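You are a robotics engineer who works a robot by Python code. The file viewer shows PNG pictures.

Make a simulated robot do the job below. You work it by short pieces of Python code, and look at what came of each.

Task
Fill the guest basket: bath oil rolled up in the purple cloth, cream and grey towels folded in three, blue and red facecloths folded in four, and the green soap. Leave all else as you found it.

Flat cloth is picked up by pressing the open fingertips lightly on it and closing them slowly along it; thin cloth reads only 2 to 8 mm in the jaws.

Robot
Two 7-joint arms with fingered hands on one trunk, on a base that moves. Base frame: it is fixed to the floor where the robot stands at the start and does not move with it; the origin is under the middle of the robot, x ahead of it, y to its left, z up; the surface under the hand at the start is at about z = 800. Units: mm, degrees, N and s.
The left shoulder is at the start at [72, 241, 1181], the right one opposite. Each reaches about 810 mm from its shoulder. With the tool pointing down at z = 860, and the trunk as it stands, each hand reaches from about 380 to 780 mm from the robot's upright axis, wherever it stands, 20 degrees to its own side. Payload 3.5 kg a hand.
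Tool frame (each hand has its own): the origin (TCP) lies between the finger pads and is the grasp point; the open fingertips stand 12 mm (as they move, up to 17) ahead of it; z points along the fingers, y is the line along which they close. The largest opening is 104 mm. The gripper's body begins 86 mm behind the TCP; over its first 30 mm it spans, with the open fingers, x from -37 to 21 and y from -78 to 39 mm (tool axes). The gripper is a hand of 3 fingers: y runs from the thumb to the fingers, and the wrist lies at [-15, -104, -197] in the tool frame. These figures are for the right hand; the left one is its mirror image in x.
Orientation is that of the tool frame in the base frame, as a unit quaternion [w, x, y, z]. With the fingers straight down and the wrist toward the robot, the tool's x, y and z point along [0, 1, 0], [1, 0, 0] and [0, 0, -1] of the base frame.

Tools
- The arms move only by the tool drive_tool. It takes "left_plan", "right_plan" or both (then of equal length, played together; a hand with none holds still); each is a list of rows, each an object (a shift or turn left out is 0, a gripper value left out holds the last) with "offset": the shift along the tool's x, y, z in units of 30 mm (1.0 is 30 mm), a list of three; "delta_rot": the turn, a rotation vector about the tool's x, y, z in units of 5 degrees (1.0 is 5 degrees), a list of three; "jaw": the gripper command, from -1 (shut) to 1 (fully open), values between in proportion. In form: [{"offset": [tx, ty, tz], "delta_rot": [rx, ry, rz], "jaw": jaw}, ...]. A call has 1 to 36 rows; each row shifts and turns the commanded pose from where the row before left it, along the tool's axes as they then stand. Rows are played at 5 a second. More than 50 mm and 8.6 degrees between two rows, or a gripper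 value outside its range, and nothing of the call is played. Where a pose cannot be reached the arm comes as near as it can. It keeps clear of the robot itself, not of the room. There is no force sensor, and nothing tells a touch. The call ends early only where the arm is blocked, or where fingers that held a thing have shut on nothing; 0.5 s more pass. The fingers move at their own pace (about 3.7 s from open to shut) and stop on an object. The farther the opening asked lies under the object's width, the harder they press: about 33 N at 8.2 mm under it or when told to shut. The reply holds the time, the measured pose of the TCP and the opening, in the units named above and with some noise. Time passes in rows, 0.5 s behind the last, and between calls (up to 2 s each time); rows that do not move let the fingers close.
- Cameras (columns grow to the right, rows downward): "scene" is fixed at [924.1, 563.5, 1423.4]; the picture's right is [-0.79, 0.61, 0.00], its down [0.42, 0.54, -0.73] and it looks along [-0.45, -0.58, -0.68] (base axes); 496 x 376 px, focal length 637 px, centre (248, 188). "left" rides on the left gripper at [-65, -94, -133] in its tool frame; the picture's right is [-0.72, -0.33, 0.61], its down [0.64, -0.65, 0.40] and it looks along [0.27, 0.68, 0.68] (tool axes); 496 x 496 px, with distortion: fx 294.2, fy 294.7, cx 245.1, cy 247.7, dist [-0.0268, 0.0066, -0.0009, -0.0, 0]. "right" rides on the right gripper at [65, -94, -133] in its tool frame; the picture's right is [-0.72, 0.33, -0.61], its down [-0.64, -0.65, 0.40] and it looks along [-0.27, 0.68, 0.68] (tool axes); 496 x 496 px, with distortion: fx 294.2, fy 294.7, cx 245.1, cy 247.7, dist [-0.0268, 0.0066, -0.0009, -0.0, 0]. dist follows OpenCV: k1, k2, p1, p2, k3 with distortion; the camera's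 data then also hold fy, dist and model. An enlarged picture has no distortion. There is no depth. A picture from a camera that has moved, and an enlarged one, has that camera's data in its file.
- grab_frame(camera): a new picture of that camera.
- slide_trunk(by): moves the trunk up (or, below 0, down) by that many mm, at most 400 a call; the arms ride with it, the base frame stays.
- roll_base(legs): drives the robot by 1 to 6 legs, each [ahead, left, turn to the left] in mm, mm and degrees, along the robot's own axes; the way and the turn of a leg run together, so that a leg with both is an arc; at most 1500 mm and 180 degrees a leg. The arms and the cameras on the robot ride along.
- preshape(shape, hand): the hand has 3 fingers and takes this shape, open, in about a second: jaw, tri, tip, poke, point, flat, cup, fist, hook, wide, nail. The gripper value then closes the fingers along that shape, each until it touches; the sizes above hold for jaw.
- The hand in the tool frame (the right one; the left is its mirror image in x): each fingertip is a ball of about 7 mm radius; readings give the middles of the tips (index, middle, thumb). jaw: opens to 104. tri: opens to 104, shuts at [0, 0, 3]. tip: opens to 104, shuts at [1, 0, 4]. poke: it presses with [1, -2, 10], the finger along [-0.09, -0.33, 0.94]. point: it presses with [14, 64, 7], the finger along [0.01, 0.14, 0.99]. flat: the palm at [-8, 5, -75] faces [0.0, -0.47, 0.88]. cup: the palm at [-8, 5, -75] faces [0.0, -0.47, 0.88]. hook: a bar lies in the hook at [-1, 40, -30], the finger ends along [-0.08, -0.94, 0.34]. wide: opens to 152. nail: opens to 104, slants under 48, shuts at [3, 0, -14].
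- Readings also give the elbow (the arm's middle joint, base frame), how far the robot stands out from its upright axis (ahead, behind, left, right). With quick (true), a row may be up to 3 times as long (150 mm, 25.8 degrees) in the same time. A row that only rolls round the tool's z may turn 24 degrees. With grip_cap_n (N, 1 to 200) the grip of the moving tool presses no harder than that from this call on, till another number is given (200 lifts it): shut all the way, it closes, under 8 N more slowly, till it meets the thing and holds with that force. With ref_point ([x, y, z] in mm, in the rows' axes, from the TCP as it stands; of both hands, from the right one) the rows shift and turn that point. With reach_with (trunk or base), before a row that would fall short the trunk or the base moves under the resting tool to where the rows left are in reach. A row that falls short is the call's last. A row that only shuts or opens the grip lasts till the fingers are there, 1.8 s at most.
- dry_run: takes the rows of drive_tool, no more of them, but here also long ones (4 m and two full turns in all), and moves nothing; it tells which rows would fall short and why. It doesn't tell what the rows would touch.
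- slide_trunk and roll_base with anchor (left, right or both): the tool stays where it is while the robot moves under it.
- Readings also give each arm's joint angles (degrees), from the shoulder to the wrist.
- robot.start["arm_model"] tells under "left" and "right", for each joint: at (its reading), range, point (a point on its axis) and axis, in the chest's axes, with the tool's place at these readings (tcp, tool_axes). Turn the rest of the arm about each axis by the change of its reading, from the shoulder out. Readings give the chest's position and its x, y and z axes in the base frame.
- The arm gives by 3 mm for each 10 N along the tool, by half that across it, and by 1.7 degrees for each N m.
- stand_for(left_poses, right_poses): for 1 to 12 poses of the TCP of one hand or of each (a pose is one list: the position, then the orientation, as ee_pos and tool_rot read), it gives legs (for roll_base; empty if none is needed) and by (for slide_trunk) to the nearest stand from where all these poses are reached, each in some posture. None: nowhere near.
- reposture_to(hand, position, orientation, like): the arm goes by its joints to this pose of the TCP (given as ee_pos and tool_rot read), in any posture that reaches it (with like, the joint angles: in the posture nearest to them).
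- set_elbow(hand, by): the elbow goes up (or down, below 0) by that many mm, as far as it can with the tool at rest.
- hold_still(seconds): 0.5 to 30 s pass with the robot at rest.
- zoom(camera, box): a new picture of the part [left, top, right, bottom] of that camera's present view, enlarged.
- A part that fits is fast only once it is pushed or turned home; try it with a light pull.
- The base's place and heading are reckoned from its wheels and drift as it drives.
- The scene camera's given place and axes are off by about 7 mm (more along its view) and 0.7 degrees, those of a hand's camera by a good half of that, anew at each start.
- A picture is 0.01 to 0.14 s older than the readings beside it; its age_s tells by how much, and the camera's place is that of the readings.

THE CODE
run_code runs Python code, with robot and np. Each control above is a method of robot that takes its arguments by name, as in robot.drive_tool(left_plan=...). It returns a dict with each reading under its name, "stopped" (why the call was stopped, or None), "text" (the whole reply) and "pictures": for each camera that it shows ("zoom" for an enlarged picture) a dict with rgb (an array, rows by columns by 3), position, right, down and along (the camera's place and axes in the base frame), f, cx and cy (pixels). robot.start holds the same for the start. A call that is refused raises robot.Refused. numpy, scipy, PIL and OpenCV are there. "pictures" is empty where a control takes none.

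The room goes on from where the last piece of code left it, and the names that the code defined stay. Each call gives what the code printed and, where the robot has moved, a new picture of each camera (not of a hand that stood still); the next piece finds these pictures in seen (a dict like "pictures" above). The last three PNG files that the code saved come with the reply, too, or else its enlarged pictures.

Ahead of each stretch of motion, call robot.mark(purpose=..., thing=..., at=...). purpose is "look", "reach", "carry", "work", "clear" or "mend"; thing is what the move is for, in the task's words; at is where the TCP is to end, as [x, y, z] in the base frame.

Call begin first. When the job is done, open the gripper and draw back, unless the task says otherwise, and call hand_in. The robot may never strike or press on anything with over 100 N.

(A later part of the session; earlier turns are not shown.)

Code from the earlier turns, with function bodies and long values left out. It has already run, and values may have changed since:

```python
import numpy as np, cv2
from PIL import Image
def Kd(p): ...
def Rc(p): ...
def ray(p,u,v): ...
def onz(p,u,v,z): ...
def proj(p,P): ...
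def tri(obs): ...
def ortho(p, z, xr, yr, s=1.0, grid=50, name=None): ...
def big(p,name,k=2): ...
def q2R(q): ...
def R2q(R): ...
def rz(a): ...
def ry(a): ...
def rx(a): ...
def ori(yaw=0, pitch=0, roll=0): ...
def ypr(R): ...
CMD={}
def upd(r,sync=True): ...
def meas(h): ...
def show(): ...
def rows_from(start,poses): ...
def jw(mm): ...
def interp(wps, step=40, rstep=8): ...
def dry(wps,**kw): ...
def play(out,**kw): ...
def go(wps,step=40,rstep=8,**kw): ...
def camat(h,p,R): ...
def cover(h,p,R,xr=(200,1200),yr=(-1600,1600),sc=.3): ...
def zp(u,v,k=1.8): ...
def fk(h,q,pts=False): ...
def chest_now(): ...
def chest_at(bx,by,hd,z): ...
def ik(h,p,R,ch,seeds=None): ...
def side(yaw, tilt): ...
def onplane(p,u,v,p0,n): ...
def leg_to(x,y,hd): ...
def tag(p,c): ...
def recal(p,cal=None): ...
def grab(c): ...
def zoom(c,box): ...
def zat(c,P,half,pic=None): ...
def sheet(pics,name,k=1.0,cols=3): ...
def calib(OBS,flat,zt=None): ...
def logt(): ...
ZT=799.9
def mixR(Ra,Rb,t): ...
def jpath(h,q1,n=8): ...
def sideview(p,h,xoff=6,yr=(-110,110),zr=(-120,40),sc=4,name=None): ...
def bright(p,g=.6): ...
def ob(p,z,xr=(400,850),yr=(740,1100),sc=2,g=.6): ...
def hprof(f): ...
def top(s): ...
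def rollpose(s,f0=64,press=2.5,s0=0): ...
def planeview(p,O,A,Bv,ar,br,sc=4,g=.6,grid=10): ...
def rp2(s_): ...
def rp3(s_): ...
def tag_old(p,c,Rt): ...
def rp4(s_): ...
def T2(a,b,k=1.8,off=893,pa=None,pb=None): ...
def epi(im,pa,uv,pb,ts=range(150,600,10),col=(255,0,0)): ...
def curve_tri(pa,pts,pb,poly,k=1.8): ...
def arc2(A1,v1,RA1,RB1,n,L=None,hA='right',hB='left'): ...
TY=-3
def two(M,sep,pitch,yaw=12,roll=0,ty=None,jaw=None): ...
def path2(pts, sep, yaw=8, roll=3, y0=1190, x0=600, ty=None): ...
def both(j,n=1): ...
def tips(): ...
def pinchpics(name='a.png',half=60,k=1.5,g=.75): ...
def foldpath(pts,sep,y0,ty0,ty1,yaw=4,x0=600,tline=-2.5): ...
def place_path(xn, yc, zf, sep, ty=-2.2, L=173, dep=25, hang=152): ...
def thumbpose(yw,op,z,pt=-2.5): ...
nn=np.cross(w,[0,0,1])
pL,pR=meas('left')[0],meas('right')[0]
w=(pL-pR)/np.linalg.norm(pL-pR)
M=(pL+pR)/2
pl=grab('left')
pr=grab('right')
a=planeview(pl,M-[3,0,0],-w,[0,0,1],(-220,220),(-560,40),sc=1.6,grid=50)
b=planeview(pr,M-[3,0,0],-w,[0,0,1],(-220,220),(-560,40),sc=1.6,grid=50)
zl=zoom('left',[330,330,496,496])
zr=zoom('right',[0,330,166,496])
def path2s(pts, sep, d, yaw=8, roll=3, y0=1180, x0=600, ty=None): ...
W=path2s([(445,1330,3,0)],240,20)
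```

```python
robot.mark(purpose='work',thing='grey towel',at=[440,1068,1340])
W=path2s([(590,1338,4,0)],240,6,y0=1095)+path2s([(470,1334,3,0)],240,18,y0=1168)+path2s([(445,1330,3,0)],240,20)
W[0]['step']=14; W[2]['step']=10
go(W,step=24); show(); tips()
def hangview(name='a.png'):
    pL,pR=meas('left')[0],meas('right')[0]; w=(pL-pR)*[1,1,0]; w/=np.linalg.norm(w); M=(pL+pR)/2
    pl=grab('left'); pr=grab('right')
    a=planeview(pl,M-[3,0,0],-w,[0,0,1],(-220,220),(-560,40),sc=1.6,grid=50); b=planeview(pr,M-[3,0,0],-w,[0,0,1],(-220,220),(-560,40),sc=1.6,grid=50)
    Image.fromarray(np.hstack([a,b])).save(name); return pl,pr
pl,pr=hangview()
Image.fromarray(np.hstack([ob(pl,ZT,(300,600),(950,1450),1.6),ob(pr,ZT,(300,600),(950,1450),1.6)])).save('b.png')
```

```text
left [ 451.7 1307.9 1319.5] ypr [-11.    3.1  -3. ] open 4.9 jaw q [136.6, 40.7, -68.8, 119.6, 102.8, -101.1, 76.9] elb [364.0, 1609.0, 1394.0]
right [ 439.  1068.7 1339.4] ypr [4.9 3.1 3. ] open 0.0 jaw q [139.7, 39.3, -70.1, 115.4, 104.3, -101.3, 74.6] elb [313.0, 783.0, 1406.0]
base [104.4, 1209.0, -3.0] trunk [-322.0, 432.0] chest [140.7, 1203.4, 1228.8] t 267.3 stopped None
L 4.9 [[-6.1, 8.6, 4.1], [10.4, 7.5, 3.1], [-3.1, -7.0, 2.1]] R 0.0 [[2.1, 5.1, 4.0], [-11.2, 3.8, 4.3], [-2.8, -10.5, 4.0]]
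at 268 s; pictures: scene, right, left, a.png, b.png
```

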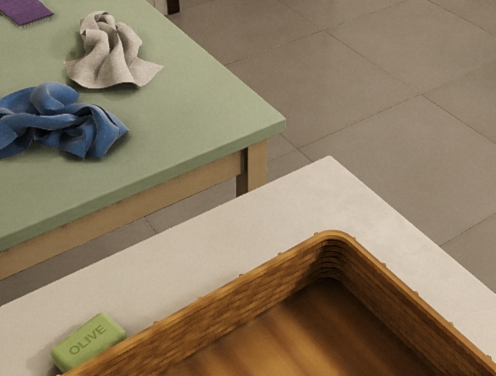

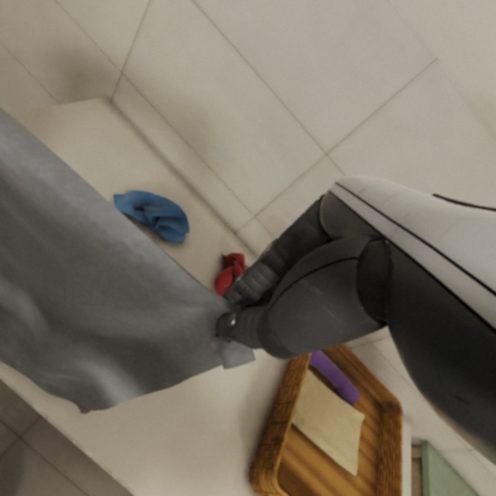

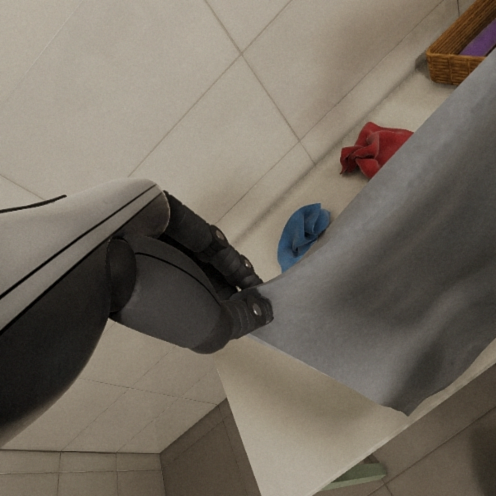

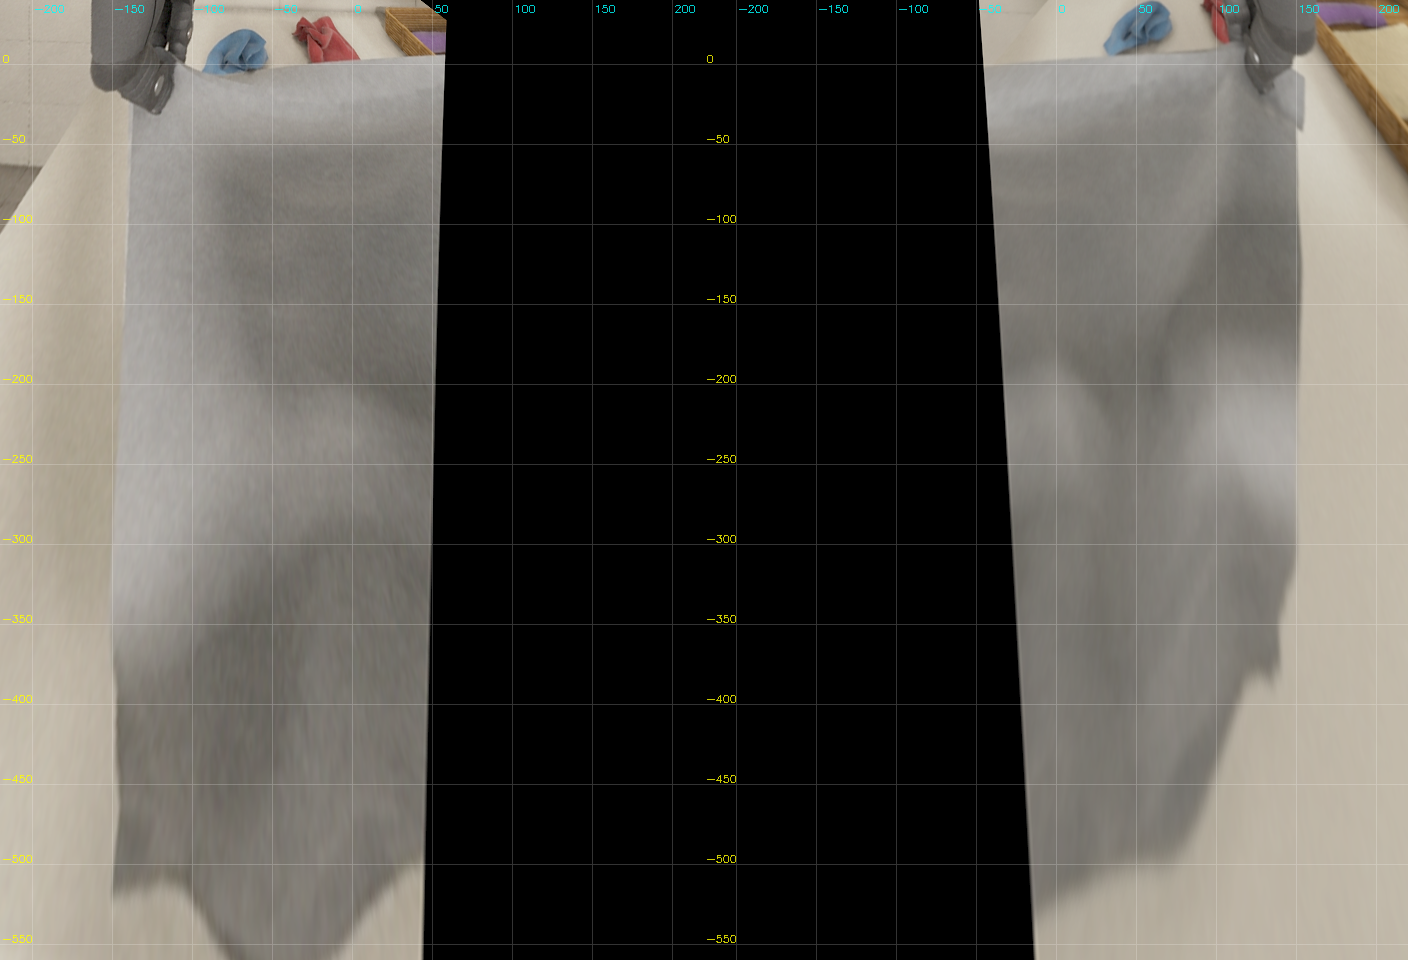

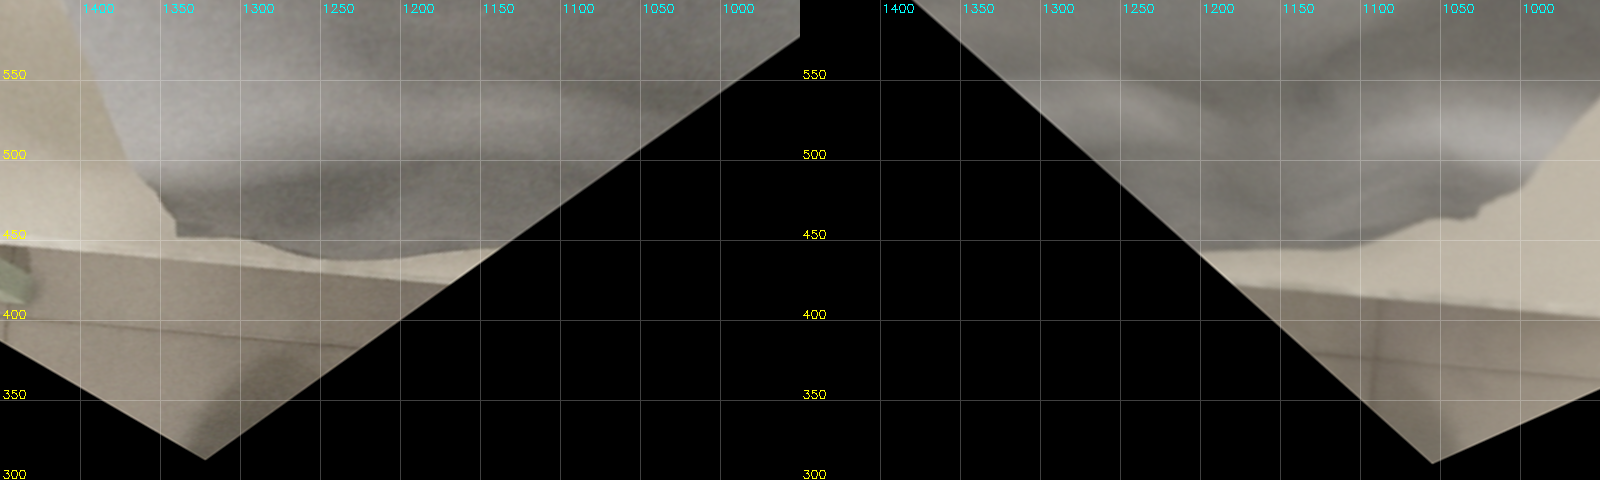

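```python
robot.mark(purpose='work',thing='grey towel',at=[530,1062,1236])
W=path2s([(458,1312,3,0),(536,1226,5,2)],240,19)
W[0]['step']=12
go(W,step=22); tips()
pl=grab('left'); pr=grab('right')
Image.fromarray(np.hstack([ob(pl,804,(380,680),(950,1450),1.8),ob(pr,804,(380,680),(950,1450),1.8)])).save('b.png')
```

```text
L 4.9 [[-6.1, 8.6, 4.1], [10.4, 7.5, 3.1], [-3.1, -7.0, 2.1]] R 0.0 [[2.1, 5.1, 4.0], [-11.2, 3.8, 4.3], [-2.8, -10.5, 4.0]]
at 271 s; pictures: scene, right, left, b.png
```

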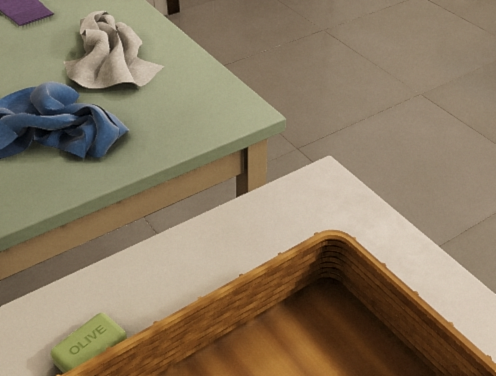

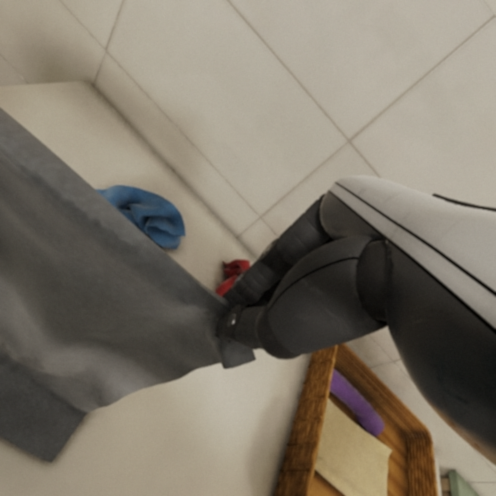

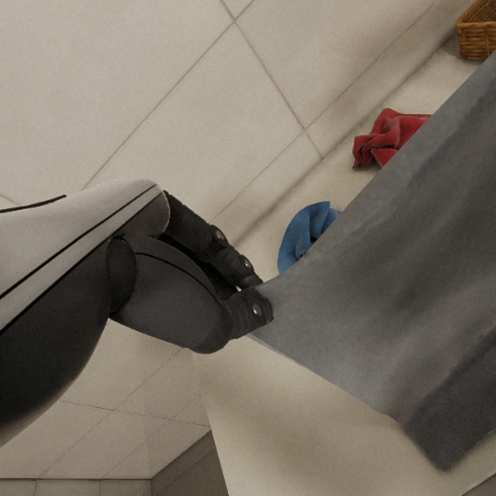

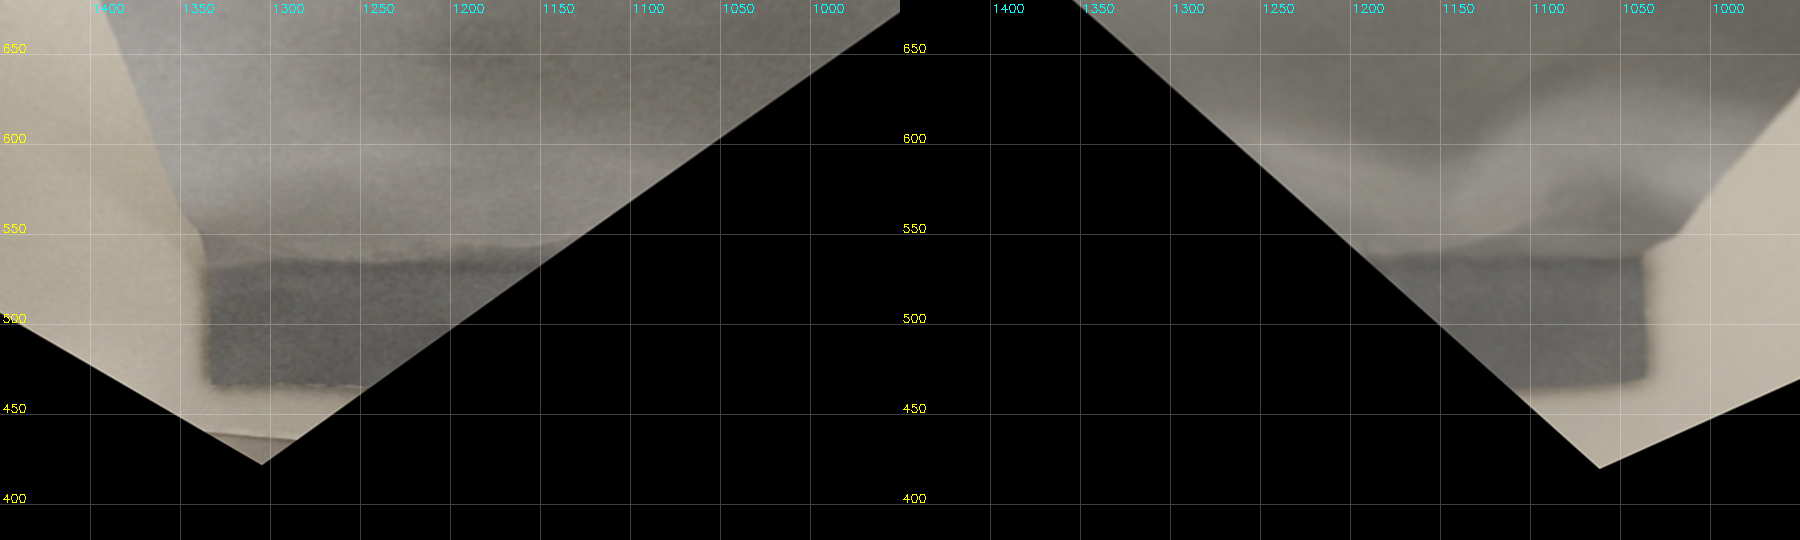

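```python
robot.mark(purpose='work',thing='grey towel',at=[633,1072,832])
W=path2s([(600,1162,5,2)],240,18,y0=1187,ty=-1)+path2s([(700,1063,6,3),(780,984,9,5),(803,962,12,5)],240,18,y0=1191,ty=1)
W2=path2s([(790,957,16,-5),(752,941,22,-18),(716,917,29,-35),(685,890,36,-52),(660,861,42,-68),(642,833,45,-82)],240,18,yaw=5,roll=0,y0=1191,ty=1)
W[-1]['step']=14; W2[0]['step']=14
for w in W2[1:]: w['step']=22
t=dry(W+W2); print(t)
if t.startswith('every'):
    go(W+W2,step=26); tips(); show()
    pl=grab('left'); pr=grab('right')
    Image.fromarray(np.hstack([ob(pl,810,(520,880),(980,1400),2),ob(pr,810,(520,880),(980,1400),2)])).save('b.png')
```

```text
every row is in reach
left fingertips at the last pose, as now bent (base frame): [[658.0, 1305.0, 835.0], [657.0, 1321.0, 835.0], [646.0, 1309.0, 826.0]]
right fingertips at the last pose, as now bent (base frame): [[641.0, 1074.0, 834.0], [642.0, 1061.0, 834.0], [632.0, 1068.0, 824.0]]
L 4.6 [[-5.5, 10.4, 4.2], [9.6, 8.2, 3.6], [-3.0, -6.2, 0.9]] R 0.0 [[2.1, 5.1, 4.0], [-11.2, 3.8, 4.3], [-2.8, -10.5, 4.0]]
left [ 649.7 1310.8  831.4] ypr [-4.  44.9 -0.1] open 4.6 jaw q [55.6, 32.7, -103.8, 95.2, -41.3, -74.8, 117.2] elb [380.0, 1571.0, 1045.0]
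right [ 636.5 1071.   833.8] ypr [ 5.9 45.1 -0.2] open 0.0 jaw q [53.7, 33.1, -100.3, 94.9, -45.8, -65.8, 115.3] elb [334.0, 811.0, 1040.0]
base [104.4, 1209.0, -3.0] trunk [-322.0, 432.0] chest [140.9, 1203.5, 1228.2] t 278.5 stopped None
at 279 s; pictures: scene, right, left, b.png
```

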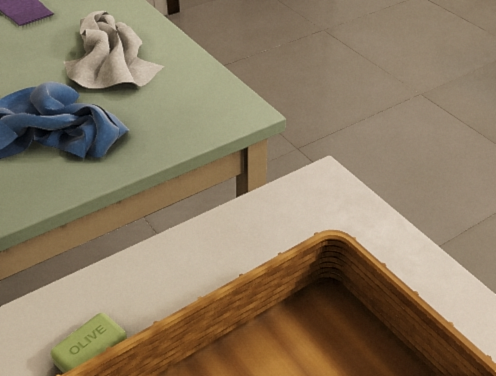

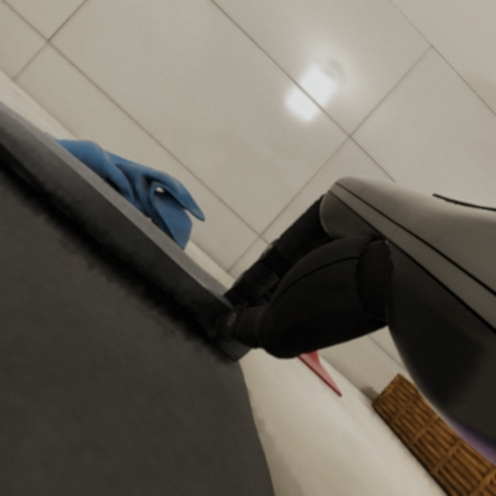

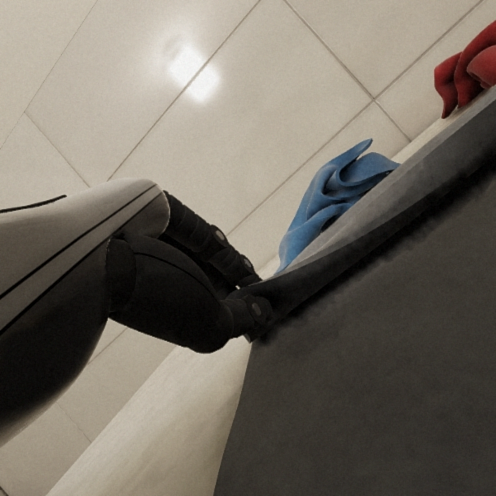

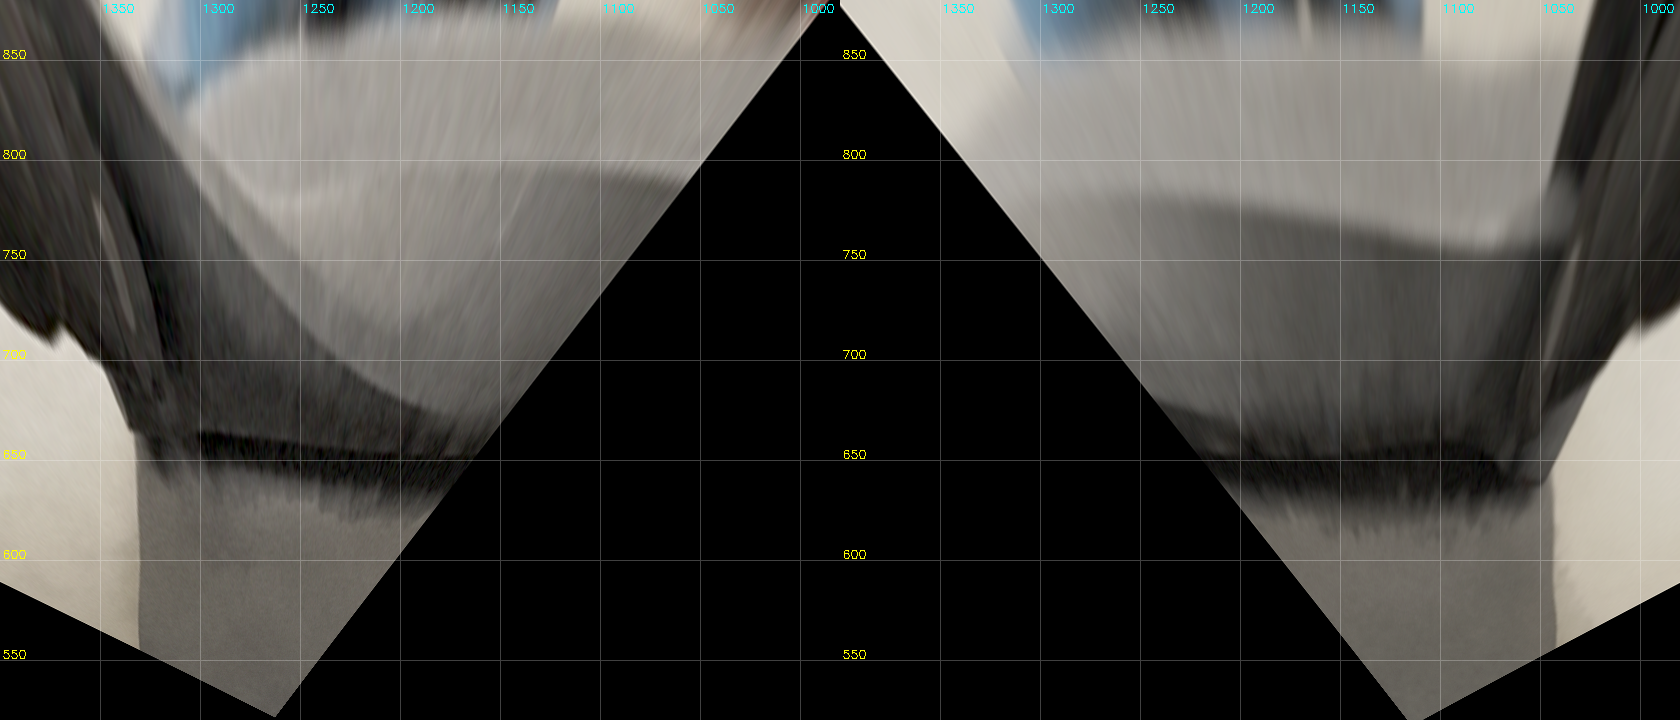

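```python
robot.mark(purpose='clear',thing='grey towel',at=[590,1068,850])
k=dict(yaw=5,roll=0,y0=1191,ty=1)
W=path2s([(638,831,45,-90)],240,18,**k)+path2s([(632,832,45,-90)],240,18,**k)+path2s([(612,835,45,-90)],240,16,**k)+path2s([(588,850,40,-90)],242,10,**k)
for w in W:
    for h in('left','right'): w[h]=w[h][:2]+(jw(24),)
W[0]['n']=2; W[1]['n']=2; W[2]['step']=10; W[3]['step']=15
go(W)
robot.mark(purpose='reach',thing='grey towel',at=[484,1057,812])
go([two([530,1186,895],250,18,3,0,1,jw(42)),two([486,1184,880],254,4,2,0,0,jw(42))],step=28)
show()
pl=grab('left'); pr=grab('right')
Image.fromarray(np.hstack([ob(pl,808,(420,880),(980,1400),2),ob(pr,808,(420,880),(980,1400),2)])).save('b.png')
```

```text
left [ 486.4 1310.6  879.8] ypr [-2.   3.7 -0.1] open 42.2 jaw q [61.8, 41.3, -93.4, 135.3, 12.5, -93.9, 94.2] elb [384.0, 1609.0, 1086.0]
right [ 486.3 1056.6  879.8] ypr [ 2.4  3.9 -0.1] open 42.2 jaw q [63.6, 44.5, -93.2, 133.7, 14.1, -85.3, 87.9] elb [334.0, 761.0, 1097.0]
base [104.4, 1209.0, -3.0] trunk [-322.0, 432.0] chest [140.9, 1203.5, 1228.3] t 282.5 stopped None
at 282 s; pictures: scene, right, left, b.png
```

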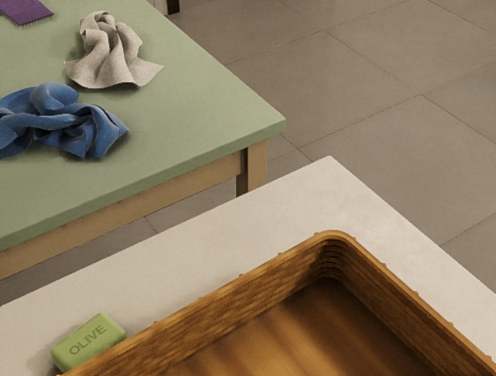

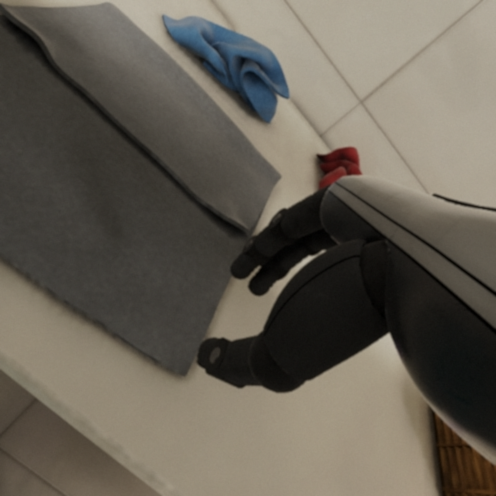

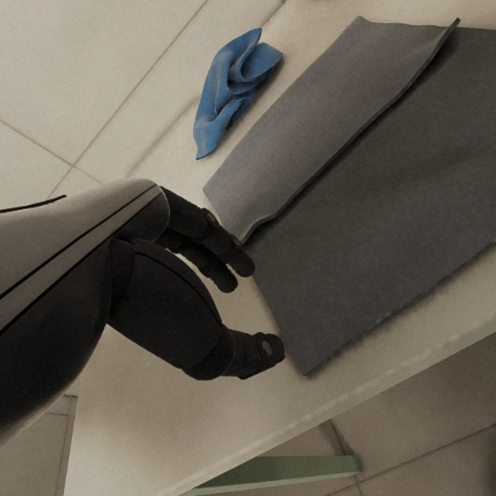

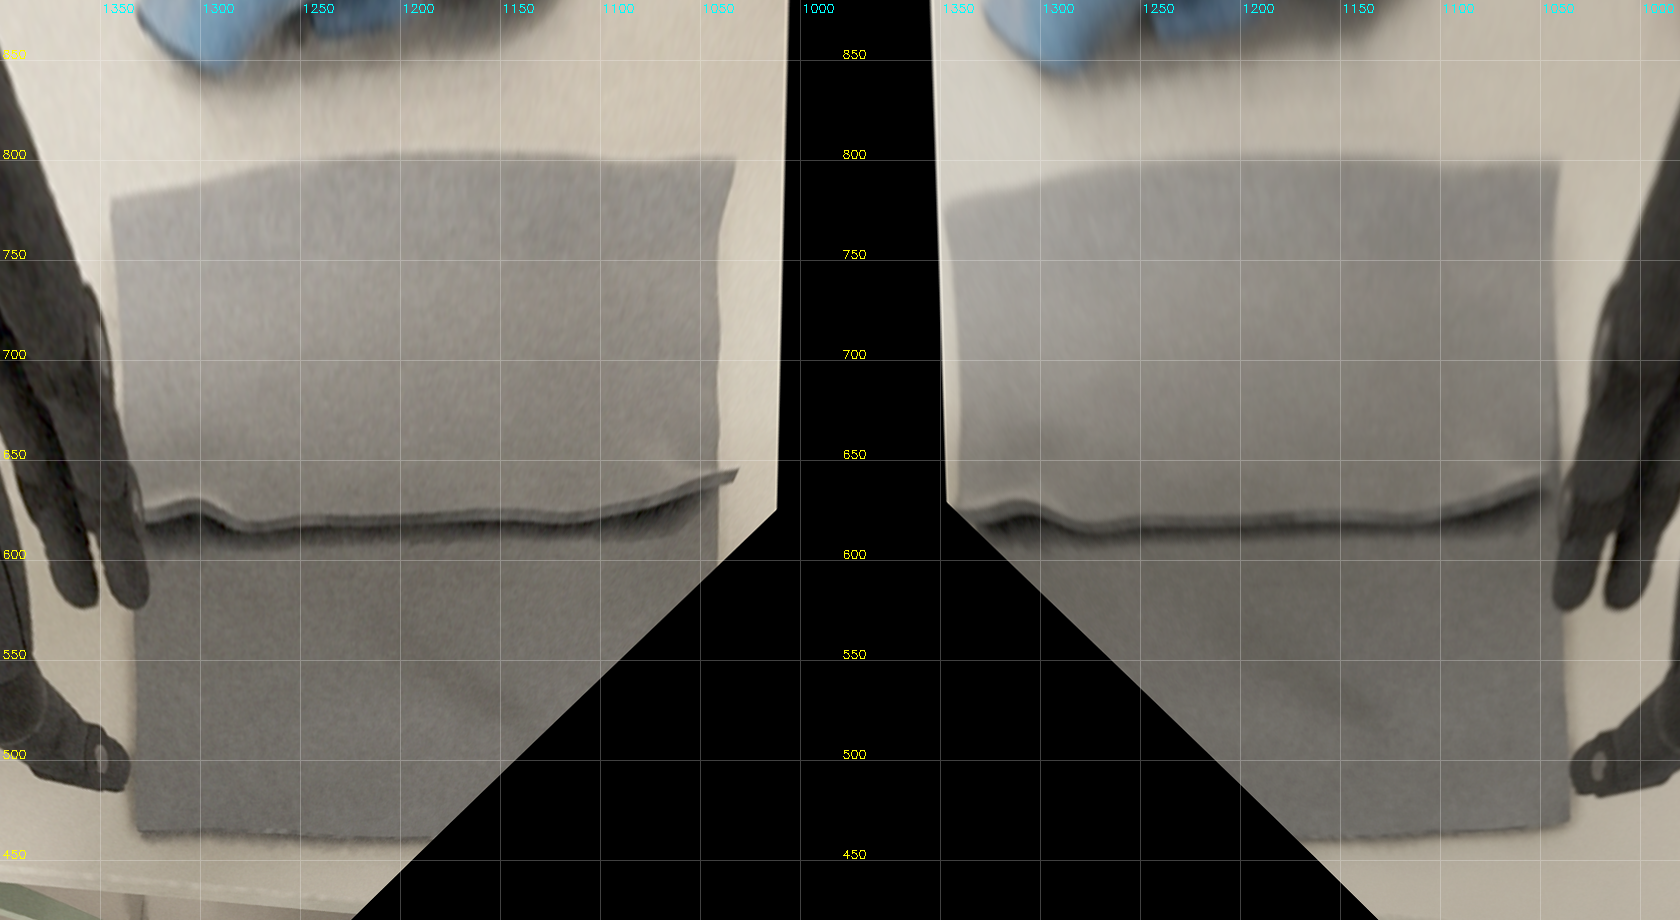

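```python
zl=zat('left',(470,1310,804),45); zr=zat('right',(470,1057,804),45)
Image.fromarray(np.hstack([ob(zl,804,(440,510),(1275,1345),8),ob(zr,804,(440,510),(1020,1090),8)])).save('b.png')
W=[{'left':([482,1309,824],ori(-1,4)),'right':([484.5,1057.5,824],ori(2,4)),'step':20},{'left':([482,1309,812.3],None),'right':([484.5,1057.5,812.3],None),'step':6}]
go(W); print(meas('left')[0],meas('right')[0]); tips()
pinchpics('a.png')
```

```text
[ 483.1 1307.9  814.4] [ 484.8 1057.4  813.7]
L 42.9 [[-6.0, 28.4, 4.6], [11.5, 28.0, 4.1], [1.1, -29.0, 2.6]] R 42.6 [[6.6, 27.8, 4.3], [-11.5, 27.8, 3.4], [-0.4, -29.1, 3.4]]
at 284 s; pictures: scene, right, left, b.png, a.png
```

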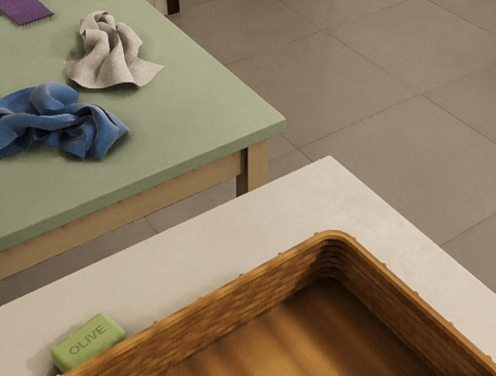

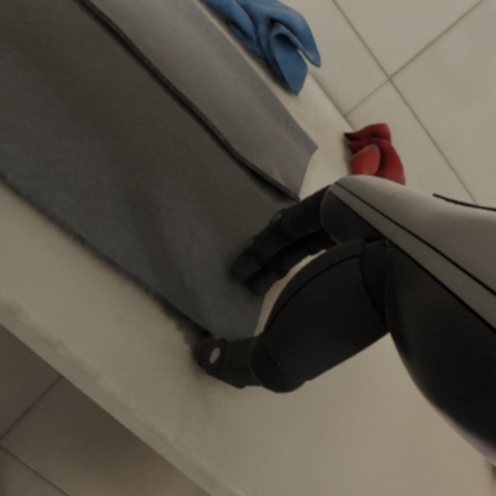

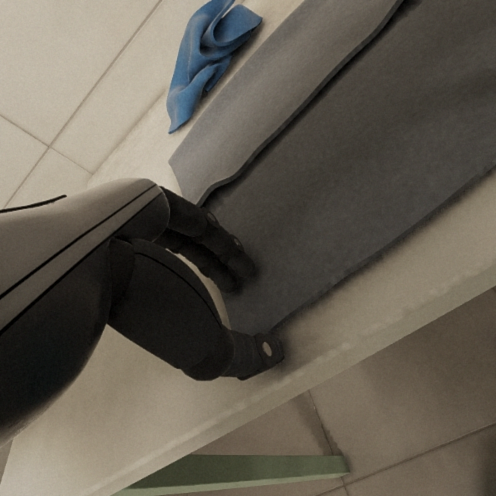

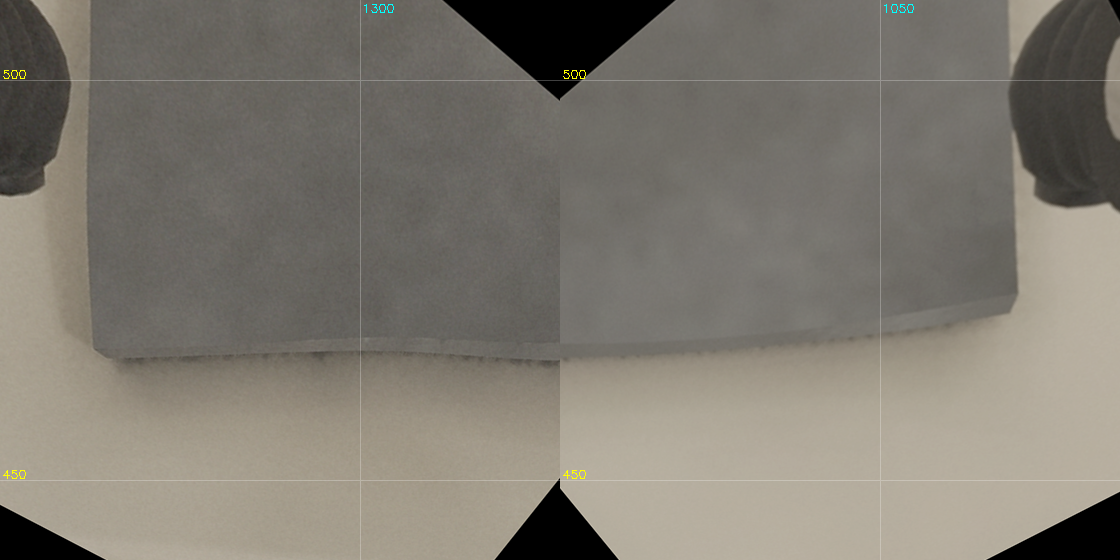

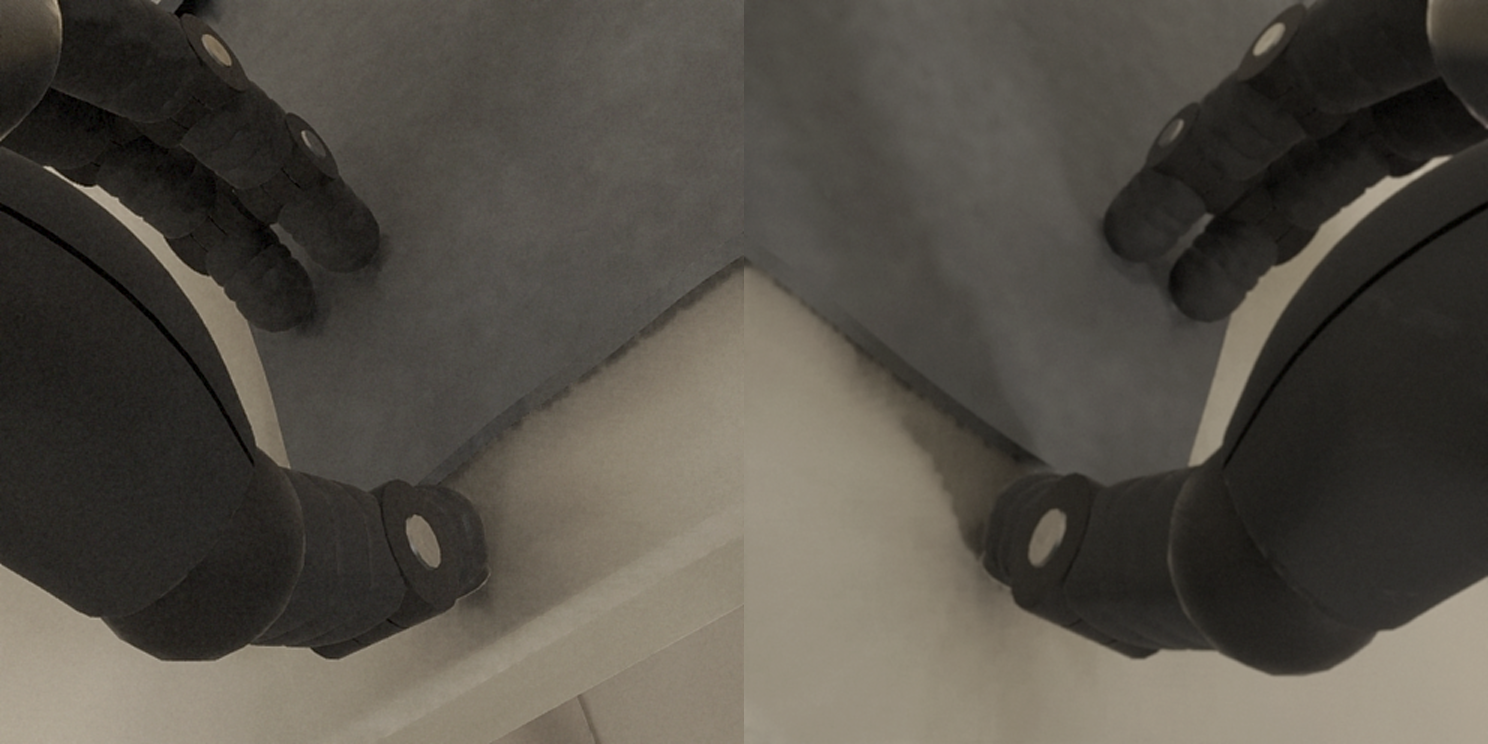

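```python
pL,pR=CMD['left'][0],CMD['right'][0]
W=[{'left':(pL+[1.5,0,-.4],None,jw(35)),'right':(pR+[1.5,0,-.3],None,jw(35))},{'left':(pL+[3,0,-.4],None,jw(28)),'right':(pR+[3,0,-.3],None,jw(28))},both(-1),both(-1,2)]
go(W,grip_cap_n=16); print(meas('left')[0],meas('right')[0]); tips()
pinchpics('a.png',g=.6)
pl=grab('left'); pr=grab('right')
Image.fromarray(np.hstack([ob(pl,808,(420,880),(980,1400),2),ob(pr,808,(420,880),(980,1400),2)])).save('b.png')
```

```text
[ 486.4 1308.6  813.4] [ 488.4 1057.6  812.9]
L 11.8 [[-5.9, 12.0, 2.2], [10.9, 9.3, 1.5], [-1.9, -3.5, -0.7]] R 11.0 [[6.3, 10.6, 3.8], [-10.9, 7.5, 2.3], [0.8, -5.1, 0.3]]
at 286 s; pictures: scene, right, left, a.png, b.png
```

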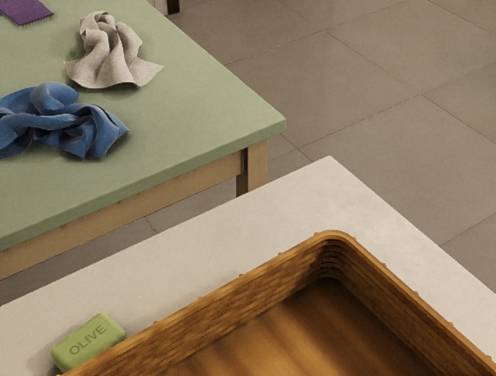

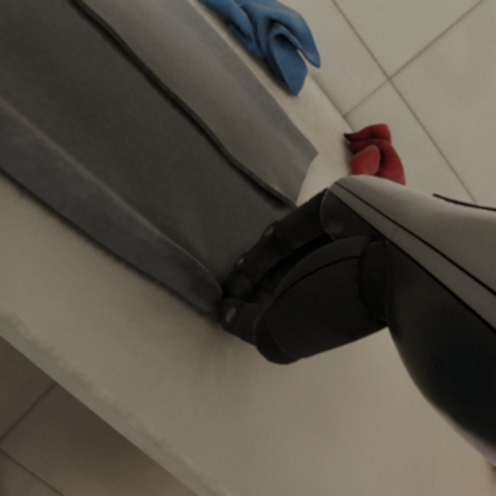

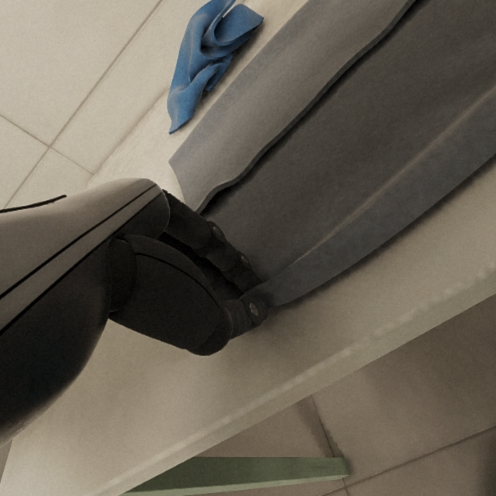

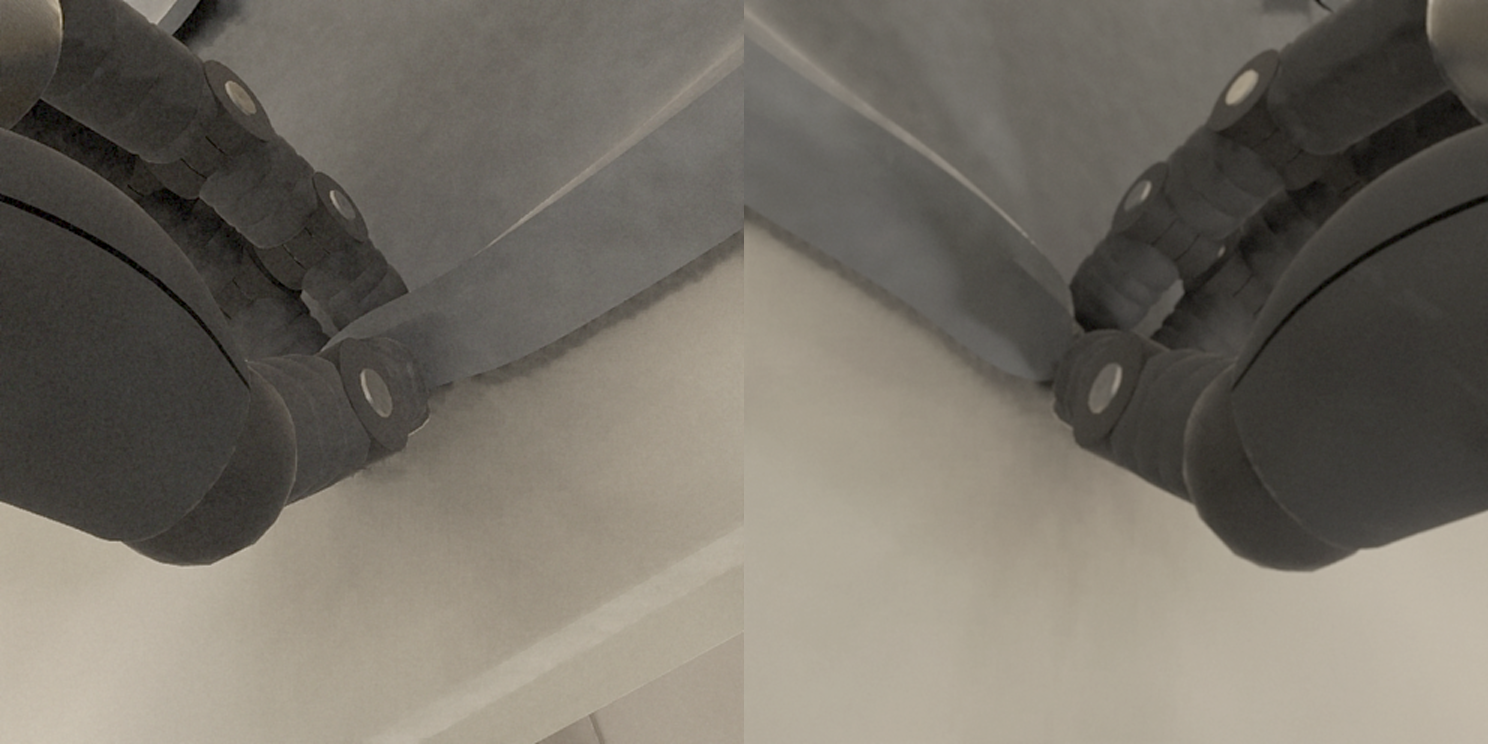

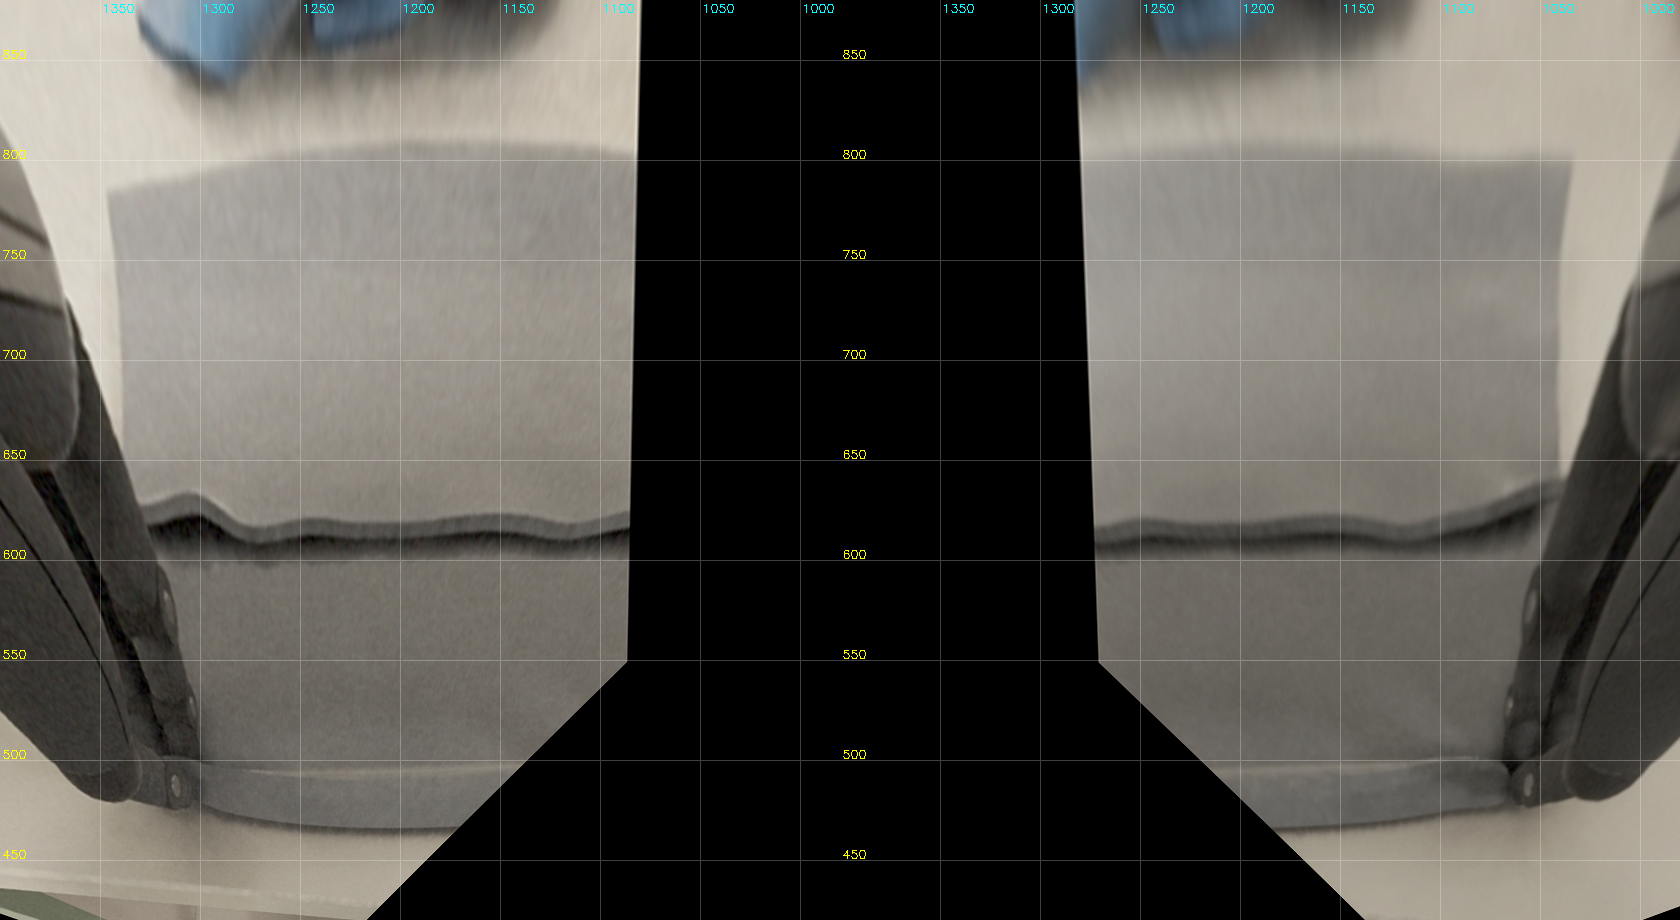

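```python
robot.mark(purpose='work',thing='grey towel',at=[721,1064,836])
pts=[(490,826,4),(497,848,3),(511,875,2),(534,900,0),(568,919,-2),(610,927,-4),(650,916,-6),(684,891,-8),(708,862,-10),(720,836,-12)]
W=[]
for i,(x,z_,pt) in enumerate(pts):
    t=(i+1)/len(pts); W.append(two([x,1183.2+6.5*t,z_],251,pt,2,0,0.3+0.7*t))
W[0]['step']=8; W[1]['step']=12;W[-1]['step']=15
print(dry(W)[:100])
go(W,step=24); tips()
pl=grab('left'); pr=grab('right')
Image.fromarray(np.hstack([ob(pl,815,(560,880),(980,1400),2),ob(pr,815,(560,880),(980,1400),2)])).save('b.png')
pinchpics('a.png',g=.6)
```

```text
every row is in reach
left fingertips at the last pose, as now bent (base frame): [[730.0, 1309.0, 8
L 8.0 [[-5.4, 11.4, 4.1], [10.9, 7.0, 2.0], [-1.9, -5.0, 1.0]] R 2.7 [[5.8, 4.5, 2.6], [-11.9, 7.3, 4.0], [0.1, -2.2, 1.0]]
at 290 s; pictures: scene, right, left, b.png, a.png
```

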